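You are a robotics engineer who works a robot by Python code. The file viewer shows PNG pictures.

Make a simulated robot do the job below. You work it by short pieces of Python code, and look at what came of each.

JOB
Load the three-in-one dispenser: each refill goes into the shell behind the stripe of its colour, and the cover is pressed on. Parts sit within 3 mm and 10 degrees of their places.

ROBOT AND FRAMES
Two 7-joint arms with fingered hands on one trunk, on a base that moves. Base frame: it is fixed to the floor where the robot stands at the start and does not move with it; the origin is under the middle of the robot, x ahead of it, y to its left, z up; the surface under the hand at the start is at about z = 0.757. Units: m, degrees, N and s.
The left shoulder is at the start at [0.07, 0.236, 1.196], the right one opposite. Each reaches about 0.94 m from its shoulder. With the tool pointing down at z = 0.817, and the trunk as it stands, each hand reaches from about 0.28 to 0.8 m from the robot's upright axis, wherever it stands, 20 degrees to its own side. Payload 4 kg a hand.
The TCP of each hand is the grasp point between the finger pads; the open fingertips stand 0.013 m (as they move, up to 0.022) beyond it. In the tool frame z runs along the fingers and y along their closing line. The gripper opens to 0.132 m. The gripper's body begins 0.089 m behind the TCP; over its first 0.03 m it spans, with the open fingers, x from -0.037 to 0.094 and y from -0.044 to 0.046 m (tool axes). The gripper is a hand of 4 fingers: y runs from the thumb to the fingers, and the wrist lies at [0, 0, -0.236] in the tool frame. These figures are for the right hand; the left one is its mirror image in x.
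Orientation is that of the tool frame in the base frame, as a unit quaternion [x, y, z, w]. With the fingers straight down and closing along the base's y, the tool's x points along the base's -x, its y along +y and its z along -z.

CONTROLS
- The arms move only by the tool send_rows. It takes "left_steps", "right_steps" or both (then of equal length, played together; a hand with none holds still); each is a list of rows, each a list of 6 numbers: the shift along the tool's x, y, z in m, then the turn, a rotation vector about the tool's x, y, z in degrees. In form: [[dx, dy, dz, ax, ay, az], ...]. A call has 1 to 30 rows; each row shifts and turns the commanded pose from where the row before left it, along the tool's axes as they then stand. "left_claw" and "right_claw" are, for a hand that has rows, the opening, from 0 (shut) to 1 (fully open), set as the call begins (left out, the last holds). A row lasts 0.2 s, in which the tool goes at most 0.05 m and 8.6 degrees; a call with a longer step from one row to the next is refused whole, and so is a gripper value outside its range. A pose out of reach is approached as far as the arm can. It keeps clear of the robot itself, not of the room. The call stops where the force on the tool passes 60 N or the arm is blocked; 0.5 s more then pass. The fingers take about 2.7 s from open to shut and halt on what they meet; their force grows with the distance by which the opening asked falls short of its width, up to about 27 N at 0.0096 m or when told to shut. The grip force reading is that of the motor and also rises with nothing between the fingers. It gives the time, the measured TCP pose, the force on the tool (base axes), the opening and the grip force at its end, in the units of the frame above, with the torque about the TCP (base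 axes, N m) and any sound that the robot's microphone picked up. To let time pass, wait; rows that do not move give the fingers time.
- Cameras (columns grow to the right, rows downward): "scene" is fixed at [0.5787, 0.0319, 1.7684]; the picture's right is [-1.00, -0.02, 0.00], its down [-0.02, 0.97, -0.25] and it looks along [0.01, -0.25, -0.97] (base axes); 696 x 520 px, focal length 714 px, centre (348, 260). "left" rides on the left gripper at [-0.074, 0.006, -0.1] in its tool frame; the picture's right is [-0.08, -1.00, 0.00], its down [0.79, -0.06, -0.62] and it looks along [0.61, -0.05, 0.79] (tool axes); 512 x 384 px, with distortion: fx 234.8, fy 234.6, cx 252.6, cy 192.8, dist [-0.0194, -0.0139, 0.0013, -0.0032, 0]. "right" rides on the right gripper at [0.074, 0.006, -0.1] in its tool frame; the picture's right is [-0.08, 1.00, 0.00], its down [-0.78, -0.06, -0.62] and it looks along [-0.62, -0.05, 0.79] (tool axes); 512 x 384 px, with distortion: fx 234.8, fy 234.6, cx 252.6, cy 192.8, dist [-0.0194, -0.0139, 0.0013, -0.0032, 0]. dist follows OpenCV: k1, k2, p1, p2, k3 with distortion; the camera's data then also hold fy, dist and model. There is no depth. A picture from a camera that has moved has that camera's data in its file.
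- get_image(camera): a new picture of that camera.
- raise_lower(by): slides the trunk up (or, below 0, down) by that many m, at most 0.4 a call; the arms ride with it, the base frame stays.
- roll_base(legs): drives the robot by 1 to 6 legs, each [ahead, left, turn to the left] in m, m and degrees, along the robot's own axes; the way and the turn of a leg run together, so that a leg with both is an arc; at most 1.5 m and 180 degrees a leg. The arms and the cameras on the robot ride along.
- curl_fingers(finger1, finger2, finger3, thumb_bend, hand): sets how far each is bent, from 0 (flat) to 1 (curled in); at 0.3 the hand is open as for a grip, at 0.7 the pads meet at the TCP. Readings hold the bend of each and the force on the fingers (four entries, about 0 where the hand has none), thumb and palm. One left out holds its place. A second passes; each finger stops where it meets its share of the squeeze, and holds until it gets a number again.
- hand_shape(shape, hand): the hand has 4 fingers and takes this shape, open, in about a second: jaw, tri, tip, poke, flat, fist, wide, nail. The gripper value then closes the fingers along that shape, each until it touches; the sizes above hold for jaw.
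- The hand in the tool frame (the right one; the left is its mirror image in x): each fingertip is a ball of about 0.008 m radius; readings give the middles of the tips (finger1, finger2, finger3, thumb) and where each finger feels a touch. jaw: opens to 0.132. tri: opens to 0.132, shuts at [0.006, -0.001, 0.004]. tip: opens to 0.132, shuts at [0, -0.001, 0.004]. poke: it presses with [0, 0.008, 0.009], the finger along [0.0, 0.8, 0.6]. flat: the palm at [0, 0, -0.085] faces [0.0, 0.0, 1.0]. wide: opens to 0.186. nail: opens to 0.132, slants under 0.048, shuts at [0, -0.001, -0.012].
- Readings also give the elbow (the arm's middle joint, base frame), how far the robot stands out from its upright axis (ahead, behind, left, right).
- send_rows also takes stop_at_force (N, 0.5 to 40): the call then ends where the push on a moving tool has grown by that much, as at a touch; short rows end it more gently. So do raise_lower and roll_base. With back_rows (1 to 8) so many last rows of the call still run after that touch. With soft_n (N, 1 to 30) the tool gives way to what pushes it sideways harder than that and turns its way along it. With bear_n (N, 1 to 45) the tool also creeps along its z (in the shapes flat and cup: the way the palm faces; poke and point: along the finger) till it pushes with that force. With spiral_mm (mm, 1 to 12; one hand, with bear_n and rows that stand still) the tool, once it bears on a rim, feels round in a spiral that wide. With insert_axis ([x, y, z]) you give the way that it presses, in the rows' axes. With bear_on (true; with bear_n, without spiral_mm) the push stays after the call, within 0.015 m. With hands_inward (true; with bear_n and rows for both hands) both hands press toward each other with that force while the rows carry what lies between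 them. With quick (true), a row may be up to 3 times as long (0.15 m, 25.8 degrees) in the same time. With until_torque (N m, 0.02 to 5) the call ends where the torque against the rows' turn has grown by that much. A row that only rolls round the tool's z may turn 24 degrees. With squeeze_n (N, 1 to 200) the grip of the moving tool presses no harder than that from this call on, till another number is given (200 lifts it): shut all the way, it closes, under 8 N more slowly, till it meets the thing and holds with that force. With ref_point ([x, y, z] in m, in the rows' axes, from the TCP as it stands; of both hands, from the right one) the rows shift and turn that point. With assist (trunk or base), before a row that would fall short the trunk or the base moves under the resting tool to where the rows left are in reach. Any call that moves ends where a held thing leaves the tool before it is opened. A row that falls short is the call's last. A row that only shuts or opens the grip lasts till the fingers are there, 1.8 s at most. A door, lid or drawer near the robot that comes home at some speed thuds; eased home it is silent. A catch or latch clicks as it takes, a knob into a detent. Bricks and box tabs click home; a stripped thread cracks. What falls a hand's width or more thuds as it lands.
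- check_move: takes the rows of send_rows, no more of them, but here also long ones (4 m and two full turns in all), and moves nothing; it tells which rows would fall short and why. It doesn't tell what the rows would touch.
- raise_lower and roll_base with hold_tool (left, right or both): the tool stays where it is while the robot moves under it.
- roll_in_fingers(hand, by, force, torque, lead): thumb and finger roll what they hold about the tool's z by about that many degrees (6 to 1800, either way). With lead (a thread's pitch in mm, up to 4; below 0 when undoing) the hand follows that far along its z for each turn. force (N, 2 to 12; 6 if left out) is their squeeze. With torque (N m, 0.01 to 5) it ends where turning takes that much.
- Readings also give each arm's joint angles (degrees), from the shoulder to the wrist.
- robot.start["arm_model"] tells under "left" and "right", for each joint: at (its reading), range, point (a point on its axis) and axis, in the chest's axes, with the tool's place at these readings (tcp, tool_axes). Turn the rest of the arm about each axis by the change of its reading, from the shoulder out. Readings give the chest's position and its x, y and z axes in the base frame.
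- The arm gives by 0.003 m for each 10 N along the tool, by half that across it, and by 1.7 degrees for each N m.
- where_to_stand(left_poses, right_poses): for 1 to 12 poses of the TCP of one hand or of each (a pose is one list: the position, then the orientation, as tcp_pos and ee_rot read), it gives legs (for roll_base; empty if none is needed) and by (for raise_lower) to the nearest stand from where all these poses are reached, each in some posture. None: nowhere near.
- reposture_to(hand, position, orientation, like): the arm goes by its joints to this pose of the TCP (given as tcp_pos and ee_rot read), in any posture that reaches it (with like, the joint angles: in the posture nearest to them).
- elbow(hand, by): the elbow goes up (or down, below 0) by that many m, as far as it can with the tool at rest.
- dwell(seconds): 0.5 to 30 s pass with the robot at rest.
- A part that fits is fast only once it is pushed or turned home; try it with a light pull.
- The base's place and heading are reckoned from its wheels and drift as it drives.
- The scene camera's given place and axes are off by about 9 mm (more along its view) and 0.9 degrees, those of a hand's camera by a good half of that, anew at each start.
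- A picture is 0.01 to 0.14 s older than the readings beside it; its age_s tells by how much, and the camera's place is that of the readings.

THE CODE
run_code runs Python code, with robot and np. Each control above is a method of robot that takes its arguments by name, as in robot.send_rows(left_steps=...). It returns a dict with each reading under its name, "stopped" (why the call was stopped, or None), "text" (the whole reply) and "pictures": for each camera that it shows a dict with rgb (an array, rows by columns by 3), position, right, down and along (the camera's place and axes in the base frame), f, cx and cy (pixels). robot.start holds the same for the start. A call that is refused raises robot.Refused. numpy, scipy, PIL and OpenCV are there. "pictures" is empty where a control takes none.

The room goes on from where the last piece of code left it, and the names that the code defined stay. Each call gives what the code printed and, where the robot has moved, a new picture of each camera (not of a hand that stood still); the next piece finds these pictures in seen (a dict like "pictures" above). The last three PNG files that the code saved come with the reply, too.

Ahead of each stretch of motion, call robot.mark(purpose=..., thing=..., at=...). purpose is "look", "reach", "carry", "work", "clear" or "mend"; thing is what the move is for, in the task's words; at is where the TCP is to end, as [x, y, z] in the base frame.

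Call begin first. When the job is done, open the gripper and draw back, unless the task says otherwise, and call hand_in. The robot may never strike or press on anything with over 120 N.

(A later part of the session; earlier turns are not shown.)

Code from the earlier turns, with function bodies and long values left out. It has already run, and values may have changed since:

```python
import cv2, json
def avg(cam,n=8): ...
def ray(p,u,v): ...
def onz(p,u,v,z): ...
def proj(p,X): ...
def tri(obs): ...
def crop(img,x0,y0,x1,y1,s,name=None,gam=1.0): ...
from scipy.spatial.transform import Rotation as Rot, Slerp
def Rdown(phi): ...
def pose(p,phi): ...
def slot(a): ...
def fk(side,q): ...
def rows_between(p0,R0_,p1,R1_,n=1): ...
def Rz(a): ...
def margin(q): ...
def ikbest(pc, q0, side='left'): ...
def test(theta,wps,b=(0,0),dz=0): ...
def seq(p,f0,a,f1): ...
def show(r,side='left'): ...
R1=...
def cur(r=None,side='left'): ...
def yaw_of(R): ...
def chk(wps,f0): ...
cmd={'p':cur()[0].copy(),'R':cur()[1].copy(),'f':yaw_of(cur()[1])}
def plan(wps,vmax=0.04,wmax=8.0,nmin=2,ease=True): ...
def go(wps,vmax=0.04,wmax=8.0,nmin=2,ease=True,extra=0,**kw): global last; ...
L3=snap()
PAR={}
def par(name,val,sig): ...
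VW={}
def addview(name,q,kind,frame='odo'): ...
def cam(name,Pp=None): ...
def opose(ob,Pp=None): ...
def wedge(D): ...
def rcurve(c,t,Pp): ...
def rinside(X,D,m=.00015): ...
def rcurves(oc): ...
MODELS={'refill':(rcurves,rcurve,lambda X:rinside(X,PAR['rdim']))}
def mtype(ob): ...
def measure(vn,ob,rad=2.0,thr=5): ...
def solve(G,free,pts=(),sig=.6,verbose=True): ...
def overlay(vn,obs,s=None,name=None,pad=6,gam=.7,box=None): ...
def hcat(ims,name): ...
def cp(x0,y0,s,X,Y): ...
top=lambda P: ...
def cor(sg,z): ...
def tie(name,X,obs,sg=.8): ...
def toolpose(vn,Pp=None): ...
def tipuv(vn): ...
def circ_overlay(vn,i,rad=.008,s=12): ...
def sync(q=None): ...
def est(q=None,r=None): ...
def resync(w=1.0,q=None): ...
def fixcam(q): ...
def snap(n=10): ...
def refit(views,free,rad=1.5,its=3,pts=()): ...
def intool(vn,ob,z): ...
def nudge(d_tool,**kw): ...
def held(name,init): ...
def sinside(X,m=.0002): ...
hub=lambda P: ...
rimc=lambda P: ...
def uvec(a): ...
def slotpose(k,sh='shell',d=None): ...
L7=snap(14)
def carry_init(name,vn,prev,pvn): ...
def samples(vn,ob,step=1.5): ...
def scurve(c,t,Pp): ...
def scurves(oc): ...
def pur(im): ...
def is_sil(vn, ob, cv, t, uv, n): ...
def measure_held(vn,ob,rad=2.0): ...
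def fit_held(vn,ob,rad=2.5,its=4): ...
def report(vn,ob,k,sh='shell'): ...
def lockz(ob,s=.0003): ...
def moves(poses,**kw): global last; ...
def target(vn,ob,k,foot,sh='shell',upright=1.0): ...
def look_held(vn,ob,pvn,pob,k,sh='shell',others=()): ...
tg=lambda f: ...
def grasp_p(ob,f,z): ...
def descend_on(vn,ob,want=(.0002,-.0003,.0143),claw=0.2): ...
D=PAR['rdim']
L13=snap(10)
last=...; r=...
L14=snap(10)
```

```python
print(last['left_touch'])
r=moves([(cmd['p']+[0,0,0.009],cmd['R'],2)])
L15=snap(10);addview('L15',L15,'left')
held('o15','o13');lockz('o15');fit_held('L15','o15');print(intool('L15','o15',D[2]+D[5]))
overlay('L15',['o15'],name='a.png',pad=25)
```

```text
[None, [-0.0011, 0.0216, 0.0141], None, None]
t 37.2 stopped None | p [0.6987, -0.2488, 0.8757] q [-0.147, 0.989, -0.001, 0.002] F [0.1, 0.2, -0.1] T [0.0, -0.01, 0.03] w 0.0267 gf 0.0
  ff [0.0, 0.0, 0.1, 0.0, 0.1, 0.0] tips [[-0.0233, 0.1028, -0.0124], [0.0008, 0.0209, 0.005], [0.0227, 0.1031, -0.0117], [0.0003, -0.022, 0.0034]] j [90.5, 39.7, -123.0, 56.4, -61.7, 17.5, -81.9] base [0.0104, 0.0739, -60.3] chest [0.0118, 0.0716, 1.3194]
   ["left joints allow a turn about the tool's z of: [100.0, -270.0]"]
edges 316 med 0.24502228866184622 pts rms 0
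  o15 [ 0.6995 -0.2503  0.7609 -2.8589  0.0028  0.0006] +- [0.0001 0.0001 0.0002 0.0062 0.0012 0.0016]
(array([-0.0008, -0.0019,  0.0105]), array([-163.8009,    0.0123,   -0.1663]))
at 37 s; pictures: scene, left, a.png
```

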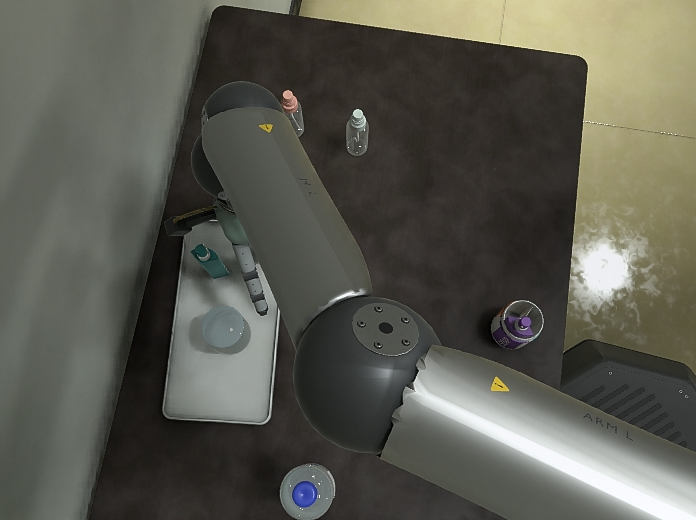

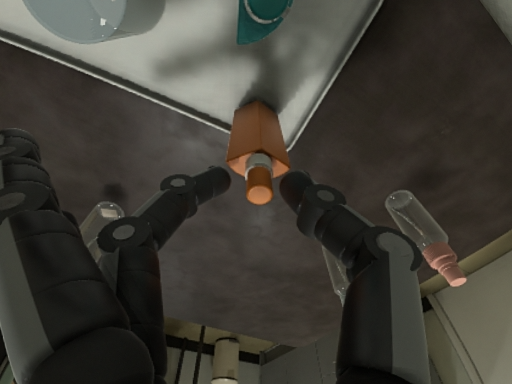

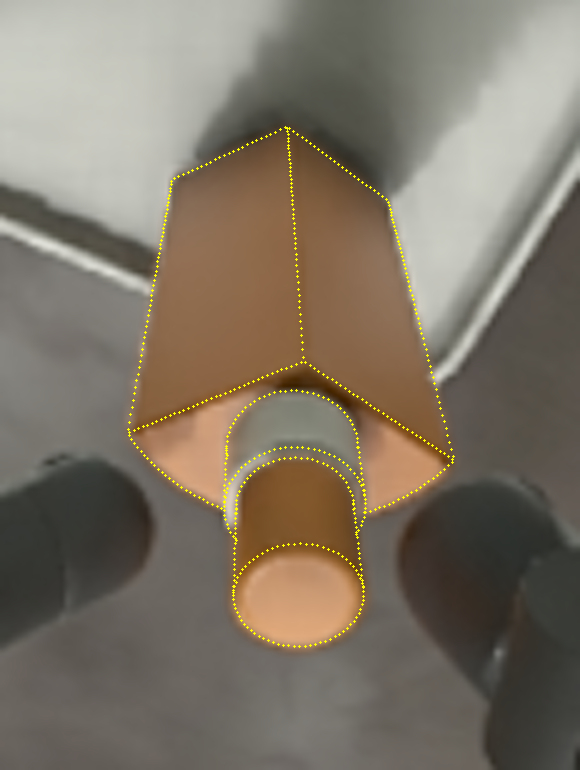

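```python
r=moves([(cmd['p']+cmd['R']@[-0.0007,-0.0012,0],cmd['R'],1)],extra=4,left_claw=0.0,squeeze_n=12);print(r['left_touch'])
L16=snap(10);addview('L16',L16,'left')
held('o16','o15');lockz('o16',.0005);fit_held('L16','o16');print(intool('L16','o16',D[2]+D[5]))
overlay('L16',['o16'],name='a.png',pad=25)
```

```text
t 38.7 stopped None | p [0.7001, -0.2502, 0.8752] q [-0.147, 0.989, -0.001, 0.002] F [0.1, -0.6, 0.4] T [-0.02, -0.01, 0.05] w 0.0101 gf 12.2
  ff [0.0, 10.0, 0.1, 0.0, 9.9, 0.0] tips [[-0.0226, 0.0967, -0.0079], [-0.0008, 0.0121, 0.0042], [0.0226, 0.0971, -0.008], [0.0007, -0.0134, 0.0029]] j [90.5, 39.4, -123.1, 55.9, -61.8, 17.8, -82.1] base [0.0104, 0.0739, -60.3] chest [0.012, 0.0715, 1.3194]
   ["left joints allow a turn about the tool's z of: [100.0, -270.0]"]
[None, [-0.0008, 0.0073, 0.0046], None, [-0.0009, -0.0058, 0.0029]]
edges 306 med 0.202103532413677 pts rms 0
  o16 [ 0.7006 -0.2519  0.76   -2.8462 -0.0175 -0.0065] +- [0.0001 0.0001 0.0003 0.005  0.0013 0.0017]
(array([-0.0006,  0.0003,  0.0111]), array([-163.0721,    0.0625,    1.0661]))
at 39 s; pictures: scene, left, a.png
```

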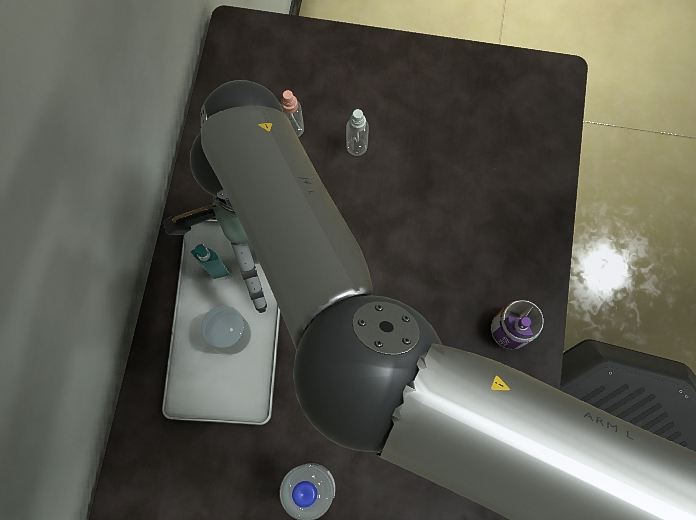

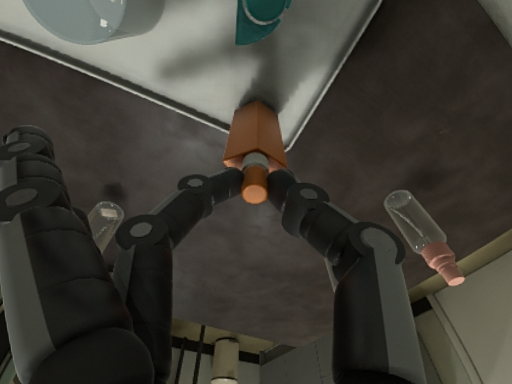

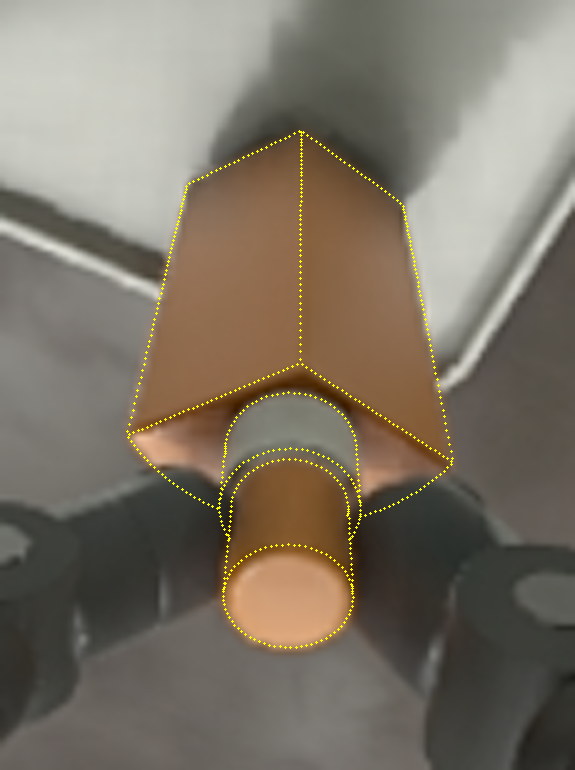

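```python
par('shell2',PAR['shell'],[.01,.01,.2]);par('pin',[*slotpose('purple')[0],0.759,PAR['shell'][2],0,0],[.003,.003,.002,.1,.02,.02])
VW['S2']['occ']=['pin'];refit(dict(S2=['shell2']),['shell2'],rad=1.5,its=2)
par('shell0',PAR['shell'],[.01,.01,.2]);refit(dict(S0=['shell0']),['shell0'],rad=1.5,its=2)
xy,a=slotpose('orange',d=0.0165);f1=cmd['f']+(a-np.degrees(PAR['o16'][3]));print(xy,a,f1)
resync(.7)
robot.mark(purpose='carry',thing='orange refill',at=[*map(float,slotpose('orange')[0]),0.875])
p0=cmd['p'].copy()
r=go([(p0+[0,0,0.03],cmd['f']),([0.63,-0.23,0.985],36),([0.48,-0.19,1.012],85),([xy[0]+.012,xy[1]-.008,1.0],f1-2),([*xy,0.966],f1)],vmax=0.028)
L17=snap(14);addview('L17',L17,'left');VW['L17']['occ']=['o17','pin']
carry_init('o17','L17','o16','L16');lockz('o17')
hcat([overlay('L17',['o17','shell'],7,box=(205,55,305,215)),crop(L17['f32'],205,55,305,215,7,None,.7)],'a.png')
```

```text
edges 125 med 0.15395084915182383 pts rms 0
  shell2 [ 0.3496 -0.1378  0.9077] +- [0.0001 0.0001 0.021 ]
edges 166 med 0.10234513898655523 pts rms 0
  shell0 [ 0.3511 -0.137   0.8785] +- [0.0001 0.0001 0.0124]
[ 0.3571 -0.1524] -68.74978680549665 111.20088567354225
t 39.8 stopped stopped in row 4 (left hand): the held thing left the tool; the commanded pose is now the measured one | p [0.6989, -0.2498, 0.9] q [-0.147, 0.989, -0.001, 0.001] F [-0.4, -0.8, -0.2] T [0.01, 0.0, 0.02] w 0.0 gf 6.5
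  ff [0.0, 0.0, 0.0, 0.1, 0.0, 0.1] tips [[-0.0229, 0.0988, -0.0095], [0.0001, 0.0073, 0.0064], [0.0222, 0.0982, -0.0095], [0.0003, -0.0074, 0.0036]] j [93.1, 40.6, -122.4, 58.0, -64.3, 17.5, -82.2] base [0.0104, 0.0739, -60.3] chest [0.0127, 0.0704, 1.3189]
   ["left joints allow a turn about the tool's z of: [100.0, -270.0]", 'stopped in row 4 (left hand): the held thing left the tool; the commanded pose is now the measured one']
at 40 s; pictures: scene, left, a.png
```

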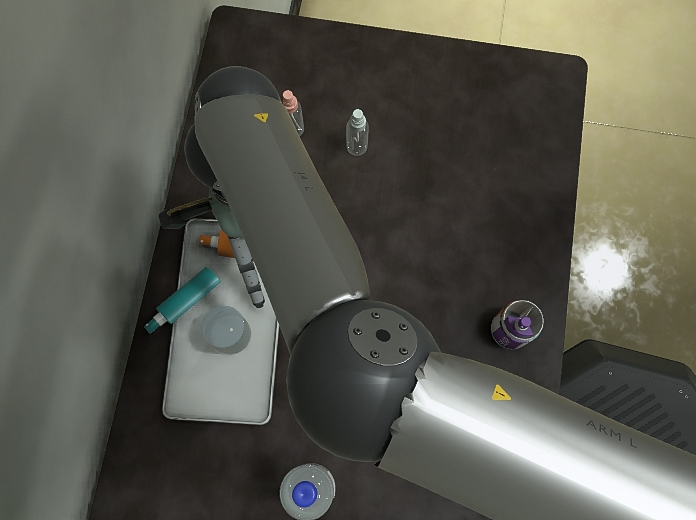

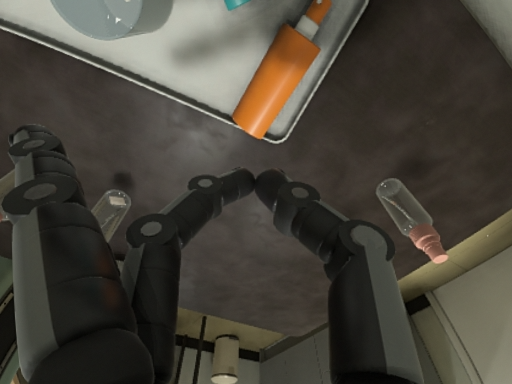

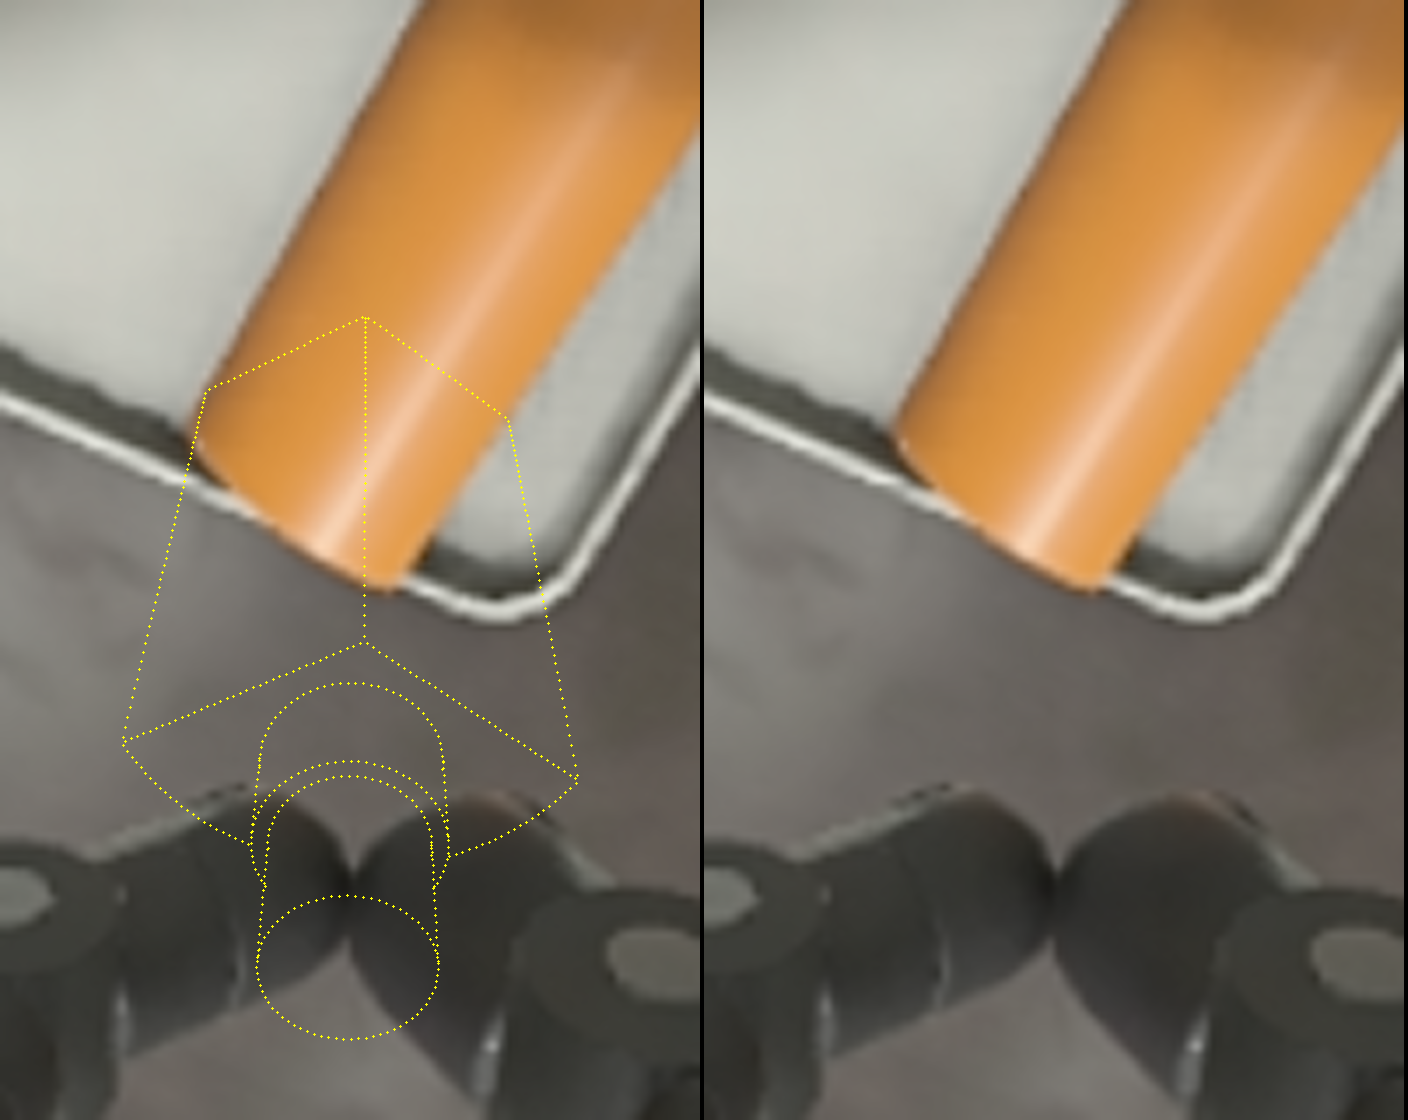

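```python
S3=avg('scene',12);addview('S3',S3,'scene','w')
crop(S3['f32'],135,210,275,365,7,'a.png',.7)
crop(L17['f32'],210,0,380,150,6,'b.png',.7)
crop(L17['f32'],150,150,330,260,6,'c.png',.55)
c=cam('S3')
for n,uv in dict(teal_head=(149,329),teal_foot=(213,273),or_head=(200,240)).items(): print(n,onz(c,*uv,0.772))
c=cam('L17')
for n,uv in dict(or_foot=(250,128),or_sh=(302,35)).items(): print(n,onz(c,*uv,0.775))
```

```text
teal_head [ 0.863  -0.1363  0.772 ]
teal_foot [ 0.7765 -0.2176  0.772 ]
or_head [ 0.7978 -0.2673  0.772 ]
or_foot [ 0.6806 -0.2536  0.775 ]
or_sh [ 0.7693 -0.2638  0.775 ]
at 40 s; pictures: a.png, b.png, c.png
```

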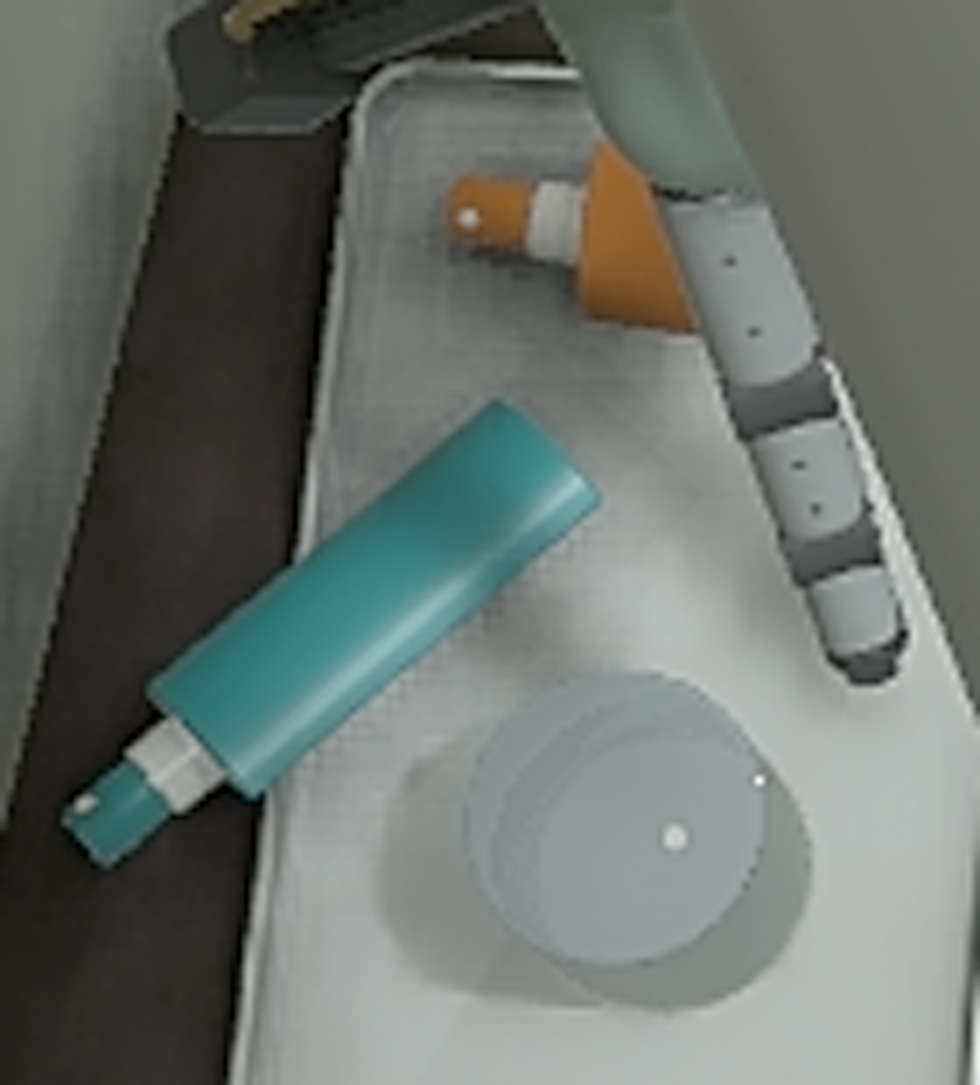

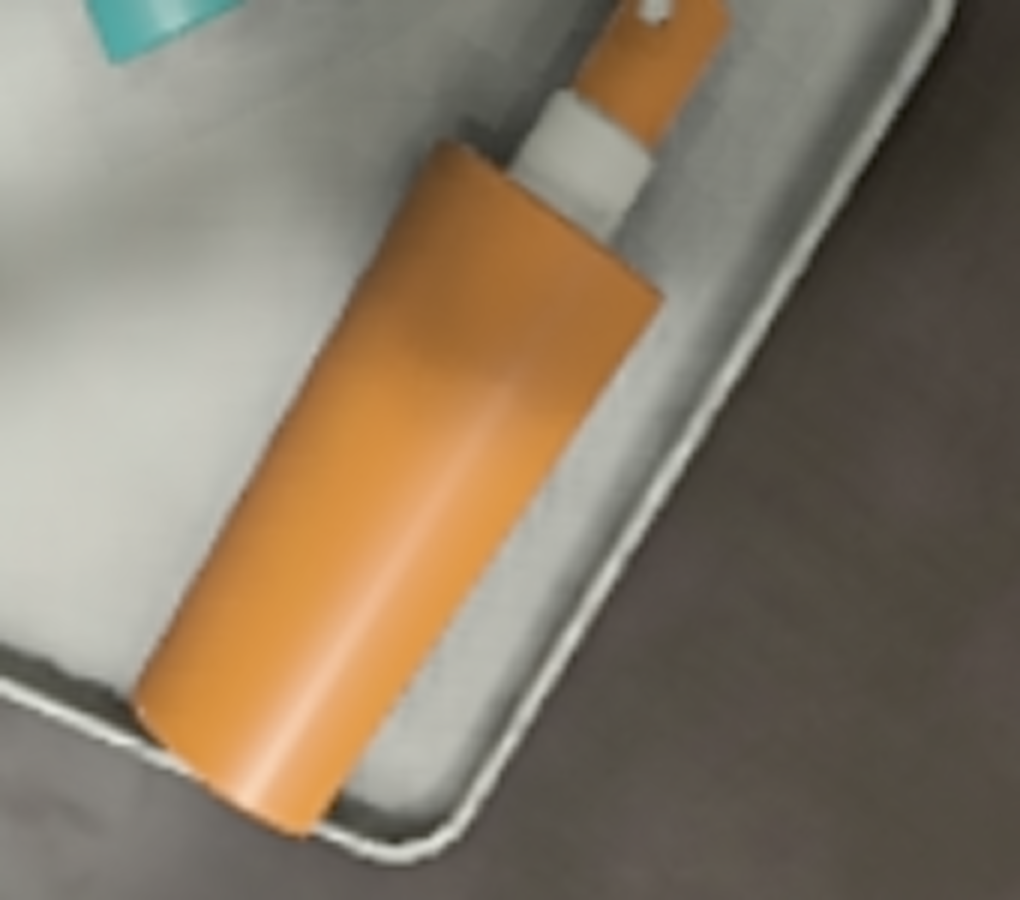

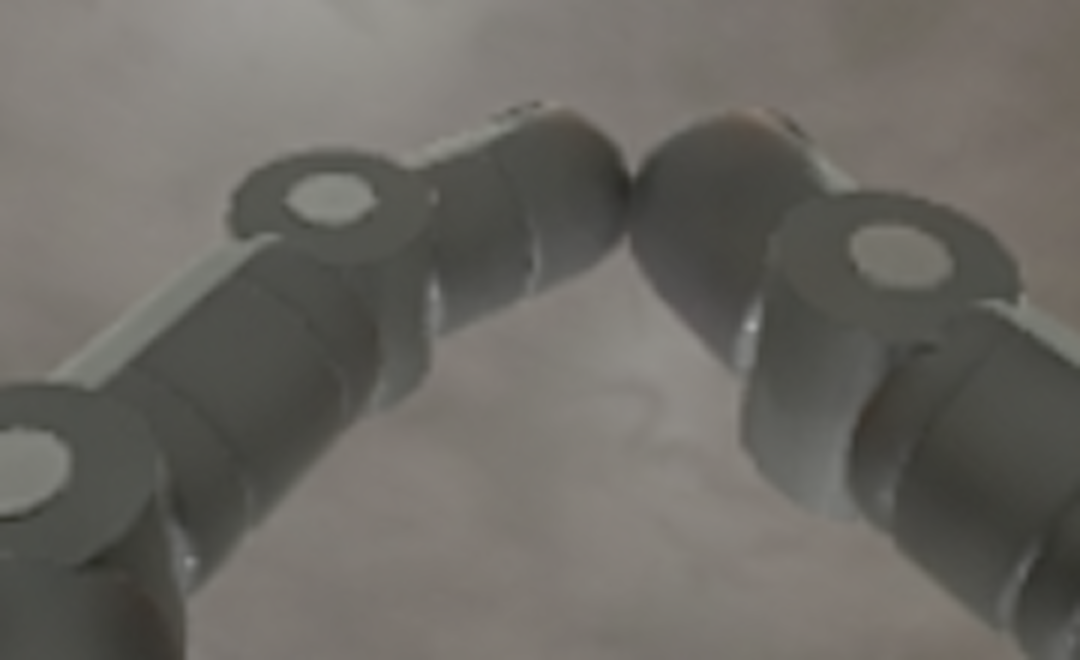

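```python
def setpose(name,o,R,sig=(.02,.02,.02,.5,.5,.5)):
    z=R[:,2];ax=np.cross([0,0,1.],z);an=np.arctan2(np.linalg.norm(ax),z[2]);rv=ax/(np.linalg.norm(ax)+1e-12)*an
    M=Rot.from_rotvec(rv).as_matrix().T@R;par(name,[*o,np.arctan2(M[1,0],M[0,0]),rv[0],rv[1]],sig)
def lying(foot,az,pitch,roll):
    h=np.array([np.cos(np.radians(az))*np.cos(np.radians(pitch)),np.sin(np.radians(az))*np.cos(np.radians(pitch)),np.sin(np.radians(pitch))])
    l=np.cross([0,0,1.],h);l/=np.linalg.norm(l);u=np.cross(h,l);x=u*np.cos(np.radians(roll))+l*np.sin(np.radians(roll))
    return np.array(foot),np.array([x,np.cross(h,x),h]).T
def descr(ob):
    o,R=opose(ob);h=R[:,2];l=np.cross([0,0,1.],h);l/=np.linalg.norm(l);u=np.cross(h,l)
    print(ob,'foot',o,'shoulder',o+h*D[2],'az',round(np.degrees(np.arctan2(h[1],h[0])),1),'pitch',round(np.degrees(np.arcsin(h[2])),1),'roll(left+)',round(np.degrees(np.arctan2(R[:,0]@l,R[:,0]@u)),1))
setpose('oL',*lying([.68,-.254,.777],-6.7,-3,30));setpose('tL',*lying([.7765,-.2176,.772],43,5,-30))
m=np.zeros((520,696),np.uint8);cv2.fillPoly(m,[np.array([[211,205],[219,230],[226,240],[240,275],[300,320],[300,200]])],1);VW['S3']['mask']=m>0
PAR['v_L17'][:]=0;VW['L17']['occ']=[]
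noz=lambda P:[.0088,0,P['rdim'][2]+P['rdim'][5]+P['rdim'][7]-.005]
pp=[('L17','oL',cor(1,1),cp(210,0,6,664,297),.8),('L17','oL',cor(-1,1),cp(210,0,6,445,140),1.2),('L17','oL',cor(1,0),cp(210,0,6,305,838),.8),('L17','oL',cor(-1,0),cp(210,0,6,133,708),1.),('L17','oL',noz,cp(210,0,6,654,8),1.),
('S3','oL',noz,cp(135,210,7,468,217),.7),('S3','oL',cor(1,1),cp(135,210,7,603,138),1),('S3','oL',cor(-1,1),cp(135,210,7,583,316),1),
('S3','tL',noz,cp(135,210,7,86,803),.7),('S3','tL',cor(-1,1),cp(135,210,7,252,798),.8),('S3','tL',cor(1,1),cp(135,210,7,148,690),.8),('S3','tL',cor(-1,0),cp(135,210,7,603,497),.8),('S3','tL',cor(1,0),cp(135,210,7,498,400),.8),('L17','tL',cor(-1,0),cp(210,0,6,118,66),.8)]
e,ep=solve([],['oL','tL'],pp);print(ep.reshape(-1,2).T);descr('oL');descr('tL')
for ob in ('oL','tL'): refit(dict(S3=[ob],L17=[ob]),[ob],rad=2,its=3,pts=[p for p in pp if p[1]==ob and p[2] is noz]);descr(ob)
hcat([overlay('S3',['oL','tL'],7),overlay('L17',['oL','tL'],5)],'a.png')
for (a,b_) in [((186.5,226),(269,97)),]: pass
```

```text
edges 0 med 0 pts rms 0.56232780056448
  oL [ 0.6788 -0.2496  0.7739  2.4305  0.2567  1.5715] +- [0.0005 0.0007 0.0019 0.0474 0.0235 0.0345]
  tL [ 0.7764 -0.2172  0.7728 -1.9372 -1.0215  1.0396] +- [0.0005 0.0005 0.0026 0.0434 0.0194 0.0352]
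[[ 0.7869 -0.3945  0.2228 -0.24   -0.2705  0.503   0.1127  0.9945  0.2557  0.4252  0.3868  0.264  -0.3203 -0.3518]
 [ 0.268  -0.382   0.9836 -1.7892 -0.5606  0.4989 -0.4585  0.1553 -0.4675 -0.2549  0.1499 -0.2559 -0.1267 -0.6166]]
oL foot [ 0.6788 -0.2496  0.7739] shoulder [ 0.769  -0.2643  0.7719] az -9.3 pitch -1.2 roll(left+) 31.5
tL foot [ 0.7764 -0.2172  0.7728] shoulder [ 0.8412 -0.1535  0.7832] az 44.5 pitch 6.5 roll(left+) -24.5
edges 307 med 0.10271636360962287 pts rms 0.43879041908641625
  oL [ 0.6791 -0.2494  0.7722  2.4625  0.2591  1.5627] +- [0.0001 0.0001 0.0005 0.0089 0.005  0.0092]
oL foot [ 0.6791 -0.2494  0.7722] shoulder [ 0.7692 -0.2643  0.771 ] az -9.4 pitch -0.8 roll(left+) 29.5
edges 195 med 0.2008233995954698 pts rms 0.1147403869075871
  tL [ 0.7768 -0.216   0.7728 -1.9907 -1.0066  1.0258] +- [0.0002 0.0002 0.0007 0.0116 0.0075 0.019 ]
tL foot [ 0.7768 -0.216   0.7728] shoulder [ 0.8415 -0.1526  0.7849] az 44.5 pitch 7.7 roll(left+) -21.5
at 40 s; pictures: a.png
```

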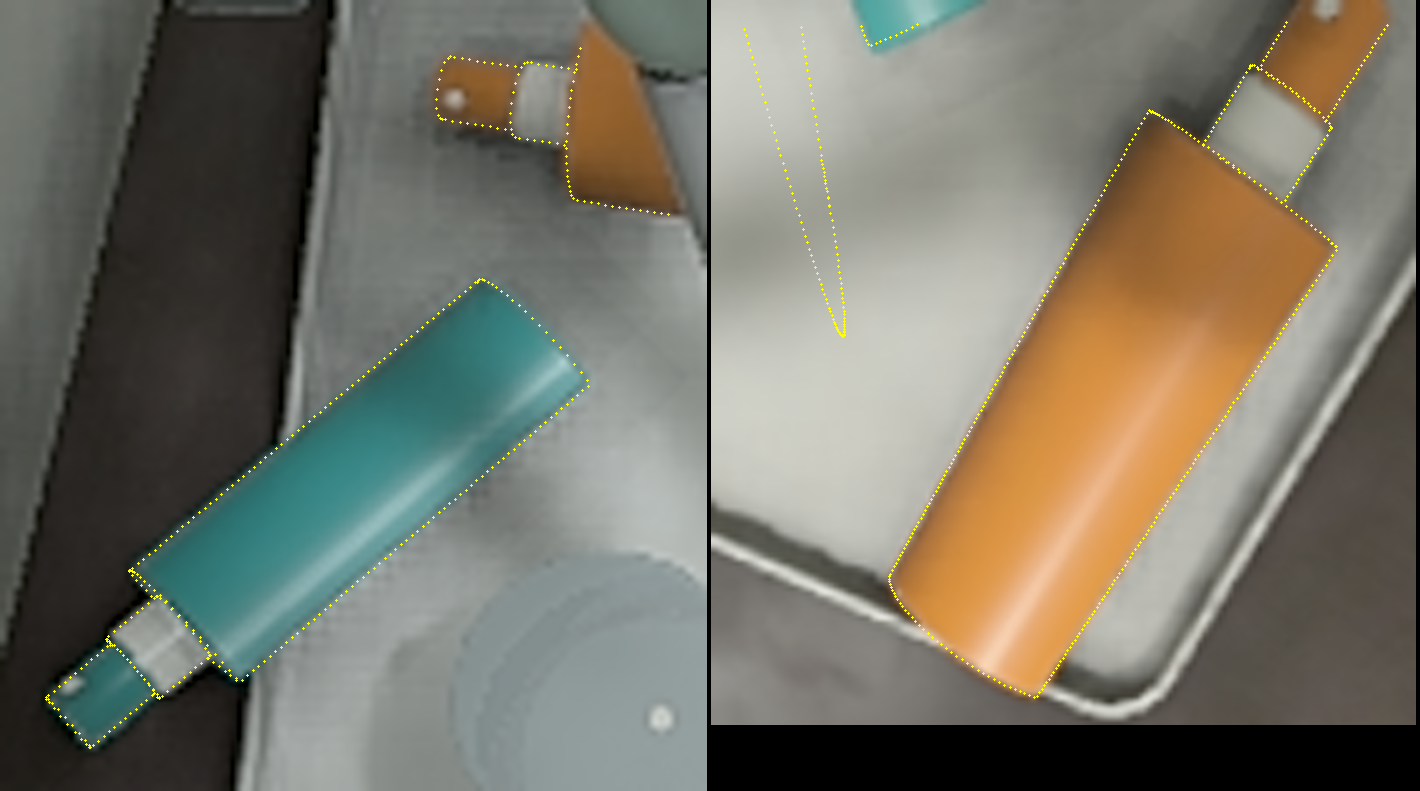

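```python
_mt=mtype
def mtype(ob): return 'tray' if ob.startswith('tray') else _mt(ob)
par('tray',[.753,-.152,np.radians(-1.5)],[.02,.02,.1]);par('tdim',[.0745,.144,.012,.008],[.01,.01,.004,.005])
def tcurve(c,t,Pp):
    a,b_,rr,h=Pp['tdim'];t=np.asarray(t,float);o=np.ones_like(t);k=c[1]
    if k<2: return np.c_[o*a*(1-2*k),(2*t-1)*(b_-rr),o*h]
    return np.c_[(2*t-1)*(a-rr),o*b_*(5-2*k),o*h]
MODELS['tray']=(lambda oc:[('ridge_t',k) for k in range(4)],tcurve,lambda X:np.zeros(X.shape[:-1],bool))
for v in ('S0','L3','L12'):
    c=cam(v)
print([onz(cam('S0'),u,v,.768) for u,v in ((186,219),(287,224),(270,424),(163,419))])
tv={v:['tray'] for v in ('S0','L3','L4','L12','L17')}
refit(dict(S0=['tray']),['tray','tdim'],rad=4,its=3)
refit(tv,['tray','tdim'],rad=3,its=4)
hcat([overlay('L4',['tray'],3),overlay('L17',['tray'],3)],'a.png')
o,R=opose('tray');a_,b_,_,h=PAR['tdim'];print('rim z',o[2]+h)
for ob in ('oL','tL'):
    oo,RR=opose(ob)
    for s in (0,.05,.0914,.1,.12): print(ob,s,'to rim lines (far x, right y)',(R.T@(oo+RR[:,2]*s-o))[:2]-[a_,-b_])
crop(L3['f32'],240,280,330,384,9,'b.png',.7)
crop(L7['f32'],150,260,512,384,4,'c.png',.7)
```

```text
[array([ 0.8212, -0.3008,  0.768 ]), array([ 0.6718, -0.2928,  0.768 ]), array([ 0.6892, -0.0054,  0.768 ]), array([ 0.8363, -0.0123,  0.768 ])]
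edges 350 med 0.09268430442675513 pts rms 0
  tray [ 0.7555 -0.1535 -0.063 ] +- [0.0009 0.0009 0.0008]
  tdim [0.0737 0.1436 0.012  0.008 ] +- [0.0004 0.0007 0.004  0.005 ]
edges 1403 med 0.1848626380529676 pts rms 0
  tray [ 0.7558 -0.1541 -0.0621] +- [0.     0.     0.0004]
  tdim [0.0739 0.1437 0.0106 0.0066] +- [0.     0.     0.0036 0.0001]
rim z 0.7678291044904243
oL 0 to rim lines (far x, right y) [-0.1445  0.0438]
oL 0.05 to rim lines (far x, right y) [-0.0948  0.0387]
oL 0.0914 to rim lines (far x, right y) [-0.0536  0.0345]
oL 0.1 to rim lines (far x, right y) [-0.045   0.0336]
oL 0.12 to rim lines (far x, right y) [-0.0252  0.0316]
tL 0 to rim lines (far x, right y) [-0.049   0.0832]
tL 0.05 to rim lines (far x, right y) [-0.0159  0.12  ]
tL 0.0914 to rim lines (far x, right y) [0.0115 0.1505]
tL 0.1 to rim lines (far x, right y) [0.0172 0.1568]
tL 0.12 to rim lines (far x, right y) [0.0305 0.1716]
at 40 s; pictures: a.png, b.png, c.png
```

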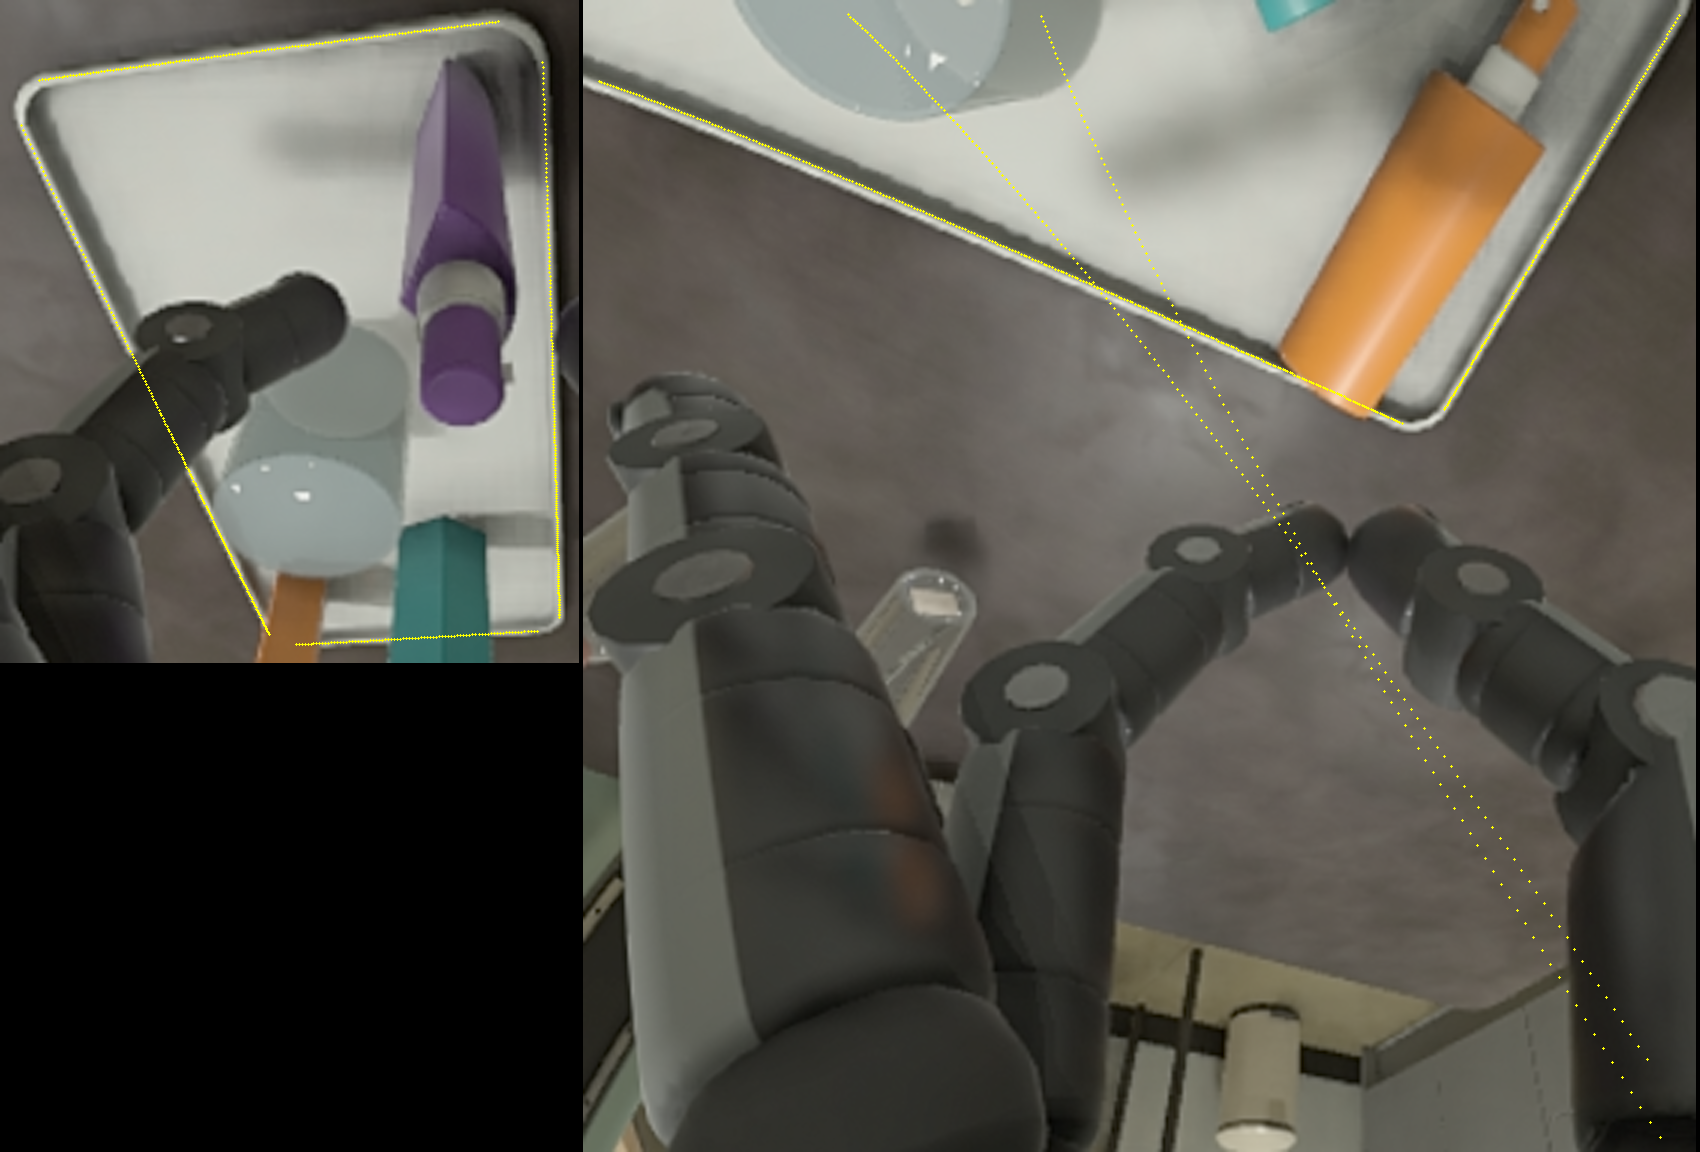

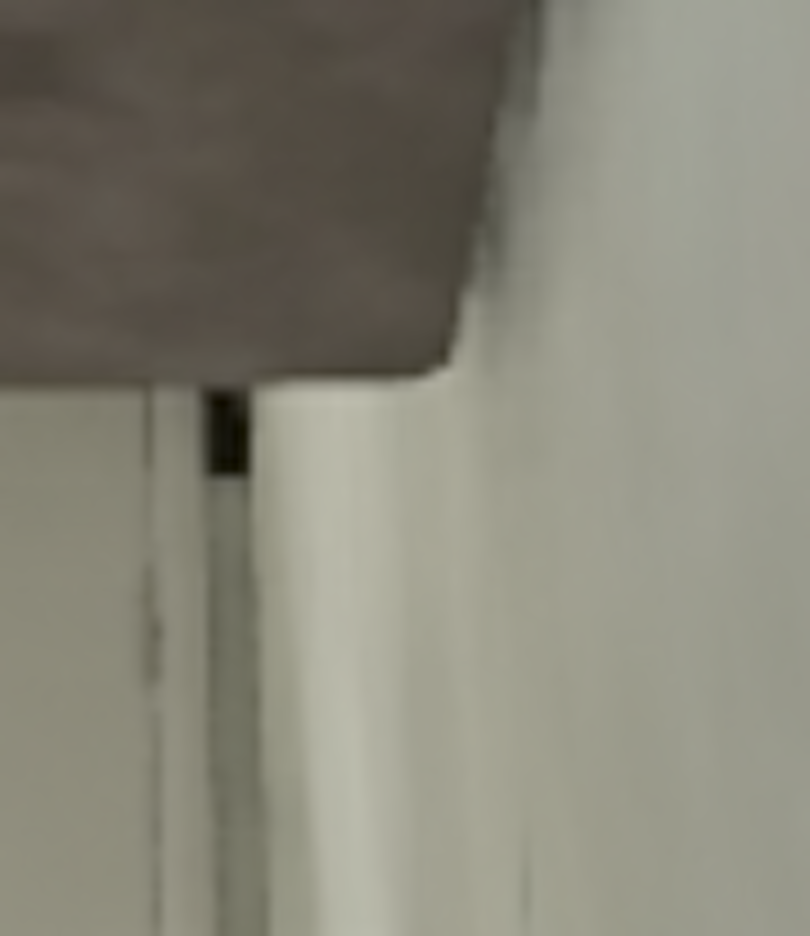

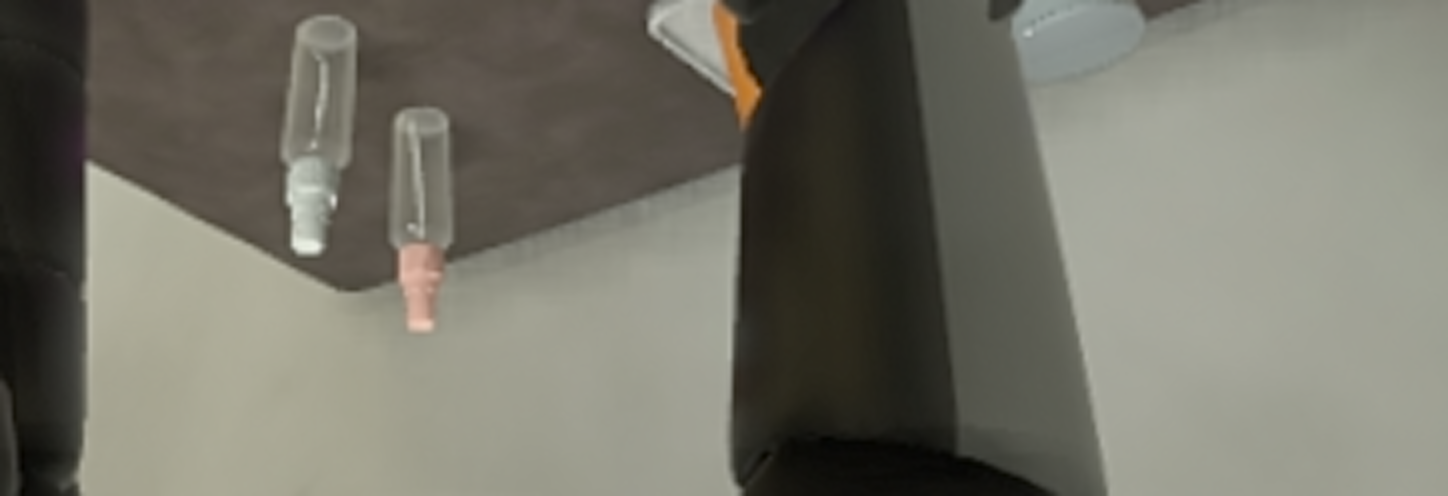

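```python
addview('R1',R1,'right')
crop(R1['f32'],200,140,400,310,5,'a.png',.7)
c=cam('L4');E=np.array([onz(c,u,v,.757) for u,v in ((385,2),(368,90),(346,178),(297,354))]);print('table edge',E,np.polyfit(E[:,1],E[:,0],1))
c=cam('S3');E=np.array([onz(c,*cp(135,210,7,u,v),.757) for u,v in ((176,130),(80,540),(2,845))]);print('table edge',E)
c=cam('R0');print('foot of wall R0',onz(c,*cp(0,95,8,20,163),0),onz(c,*cp(0,95,8,760,195),0))
# finger joints on the plane x=-0.008 (tool)
def ontool(vn,uv,x=-.008):
    c=cam(vn);p,R=toolpose(vn);o=R.T@(c['position']-p);d=R.T@ray(c,*uv);return o+d*(x-o[0])/d[0]
for vn,js in dict(L4=[(167,184),(115,233),(333,196),(403,249)],L16=[(191,183),(137,229),(310,195),(377,241)],L17=[(205,183),(152,228),(299,192),(368,238)]).items():
    print(vn,[np.round(ontool(vn,j,-.009 if i<2 else -.011),4) for i,j in enumerate(js)])
```

```text
table edge [[ 0.9145  0.0221  0.757 ]
 [ 0.9077 -0.0377  0.757 ]
 [ 0.8942 -0.1263  0.757 ]
 [ 0.8114 -0.6392  0.757 ]] [0.1581 0.9128]
table edge [[ 0.8621 -0.2904  0.757 ]
 [ 0.8762 -0.2011  0.757 ]
 [ 0.8875 -0.1371  0.757 ]]
foot of wall R0 [ 0.6441 -1.6336  0.    ] [ 0.7223 -1.165   0.    ]
L4 [array([-0.009 ,  0.0406, -0.0134]), array([-0.009 ,  0.0499, -0.0437]), array([-0.011 , -0.0344, -0.0166]), array([-0.011 , -0.0528, -0.0454])]
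L16 [array([-0.009 ,  0.0303, -0.0115]), array([-0.009 ,  0.0433, -0.0412]), array([-0.011 , -0.0236, -0.017 ]), array([-0.011 , -0.0442, -0.0422])]
L17 [array([-0.009 ,  0.0241, -0.0107]), array([-0.009 ,  0.0383, -0.0403]), array([-0.011 , -0.0189, -0.0154]), array([-0.011 , -0.0412, -0.041 ])]
at 40 s; pictures: a.png
```

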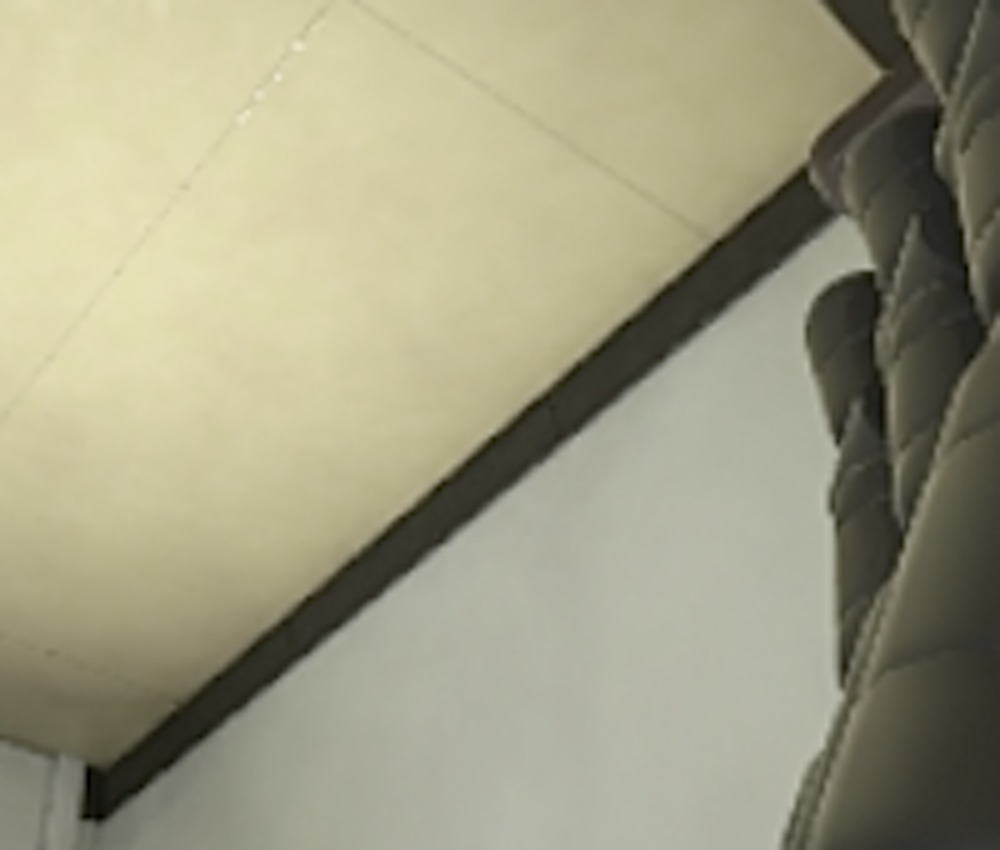

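```python
def Raxis(v,a): v=np.array(v,float);return Rot.from_rotvec(v/np.linalg.norm(v)*np.radians(a)).as_matrix()
def hlu(ob):
    o,R=opose(ob);h=R[:,2];l=np.cross([0,0,1.],h);l/=np.linalg.norm(l);return o,h,l,np.cross(h,l)
def side_grip(ob,s,lat,up,roll,beta):
    o,h,l,u=hlu(ob);R=np.array([-h,l,-u]).T     # camera toward the head, fingers on the left
    R=Raxis(h,roll)@Raxis(l,beta)@R
    return o+h*s+l*lat+u*up,R
pG,RG=side_grip('oL',.06,.002,.0075,5,6);print(pG,RG,'thumb',pG+RG@[0,-.028,.004],'fingers',[pG+RG@[x,.026,.005] for x in(-.023,0,.023)],'cam end',pG+RG@[-.094,.006,-.12])
oo,RO=opose('oL');Rrel=RG.T@RO;prel=RG.T@(oo-pG)
def stand_pose(xy,az,zf=0.757):
    # tool pose with the refill upright, foot at xy, hand pointing toward az
    R=RO.T;Rt=Rrel.T;z=Rt[:,2];Rt=Rz(az-np.degrees(np.arctan2(z[1],z[0])))@Rt
    return np.r_[xy,zf]-Rt@prel,Rt
def path_rows(p0,R0_,poses):
    rows=[]
    for p,R in poses:
        n=int(np.ceil(max(np.linalg.norm(p-p0)/.08,np.degrees(Rot.from_matrix(R0_.T@R).magnitude())/25,1)));rows+=rows_between(p0,R0_,p,R,n);p0,R0_=p,R
    return rows
p0,R0_=est()
print(robot.check_move(left_steps=path_rows(p0,R0_,[(pG+[0,0,.15],RG),(pG+[0,0,.12],RG)]))['text'].split('\n')[0])
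for xy,az in [((.66,-.30),-20),((.64,-.30),-35),((.62,-.28),-10),((.45,-.45),-75),((.47,-.42),-90),((.62,-.25),-45)]:
    p,R=stand_pose(xy,az)
    t=robot.check_move(left_steps=path_rows(p0,R0_,[(pG+[0,0,.15],RG),(p+[0,0,.17],R),(p,R)]))['text'].split('\n')[0]
    print(xy,az,'wrist',p-R[:,2]*.236,t)
```

```text
[ 0.7387 -0.2572  0.7789] [[-0.9812  0.1641 -0.1019]
 [ 0.1534  0.9826  0.1048]
 [ 0.1173  0.0871 -0.9893]] thumb [ 0.7337 -0.2843  0.7725] fingers [array([ 0.765 , -0.2347,  0.7735]), array([ 0.7425, -0.2312,  0.7762]), array([ 0.7199, -0.2276,  0.7789])] cam end [ 0.8441 -0.2783  0.8871]
left hand would fall short: row 2, 3 (row 2: joint 3 at its end (1 is at the shoulder); short by 0.011 m and 6.0 degrees; another posture of the arm reaches the last pose; with assist the robot looks for a place from which the rows are in reach)
(0.66, -0.3) -20 wrist [ 0.4335 -0.2147  0.8417] left hand would fall short: row 2, 6, 7, 8, 9 (row 2: joint 3 at its end (1 is at the shoulder); short by 0.011 m and 6.0 degrees; another posture of the arm reaches the last pose; with assist the robot looks for a place from which the rows are in reach)
(0.64, -0.3) -35 wrist [ 0.4433 -0.159   0.8417] left hand would fall short: row 2, 9 (row 2: joint 3 at its end (1 is at the shoulder); short by 0.011 m and 6.0 degrees; another posture of the arm reaches the last pose; with assist the robot looks for a place from which the rows are in reach)
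(0.62, -0.28) -10 wrist [ 0.3821 -0.2354  0.8417] left hand would fall short: row 2, 6, 7, 8, 9 (row 2: joint 3 at its end (1 is at the shoulder); short by 0.011 m and 6.0 degrees; another posture of the arm reaches the last pose; with assist the robot looks for a place from which the rows are in reach)
(0.45, -0.45) -75 wrist [ 0.3899 -0.2156  0.8417] left hand would fall short: row 2, 7, 8, 9, 10 (row 2: joint 3 at its end (1 is at the shoulder); short by 0.011 m and 6.0 degrees; another posture of the arm reaches the last pose; with assist the robot looks for a place from which the rows are in reach)
(0.47, -0.42) -90 wrist [ 0.4726 -0.178   0.8417] left hand would fall short: row 2, 7, 8, 9, 10 (row 2: joint 3 at its end (1 is at the shoulder); short by 0.011 m and 6.0 degrees; another posture of the arm reaches the last pose; with assist the robot looks for a place from which the rows are in reach)
(0.62, -0.25) -45 wrist [ 0.4507 -0.077   0.8417] left hand would fall short: row 2, 6, 7, 8, 9 (row 2: joint 3 at its end (1 is at the shoulder); short by 0.011 m and 6.0 degrees; another posture of the arm reaches the last pose; with assist the robot looks for a place from which the rows are in reach)
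at 40 s; pictures: scene
```

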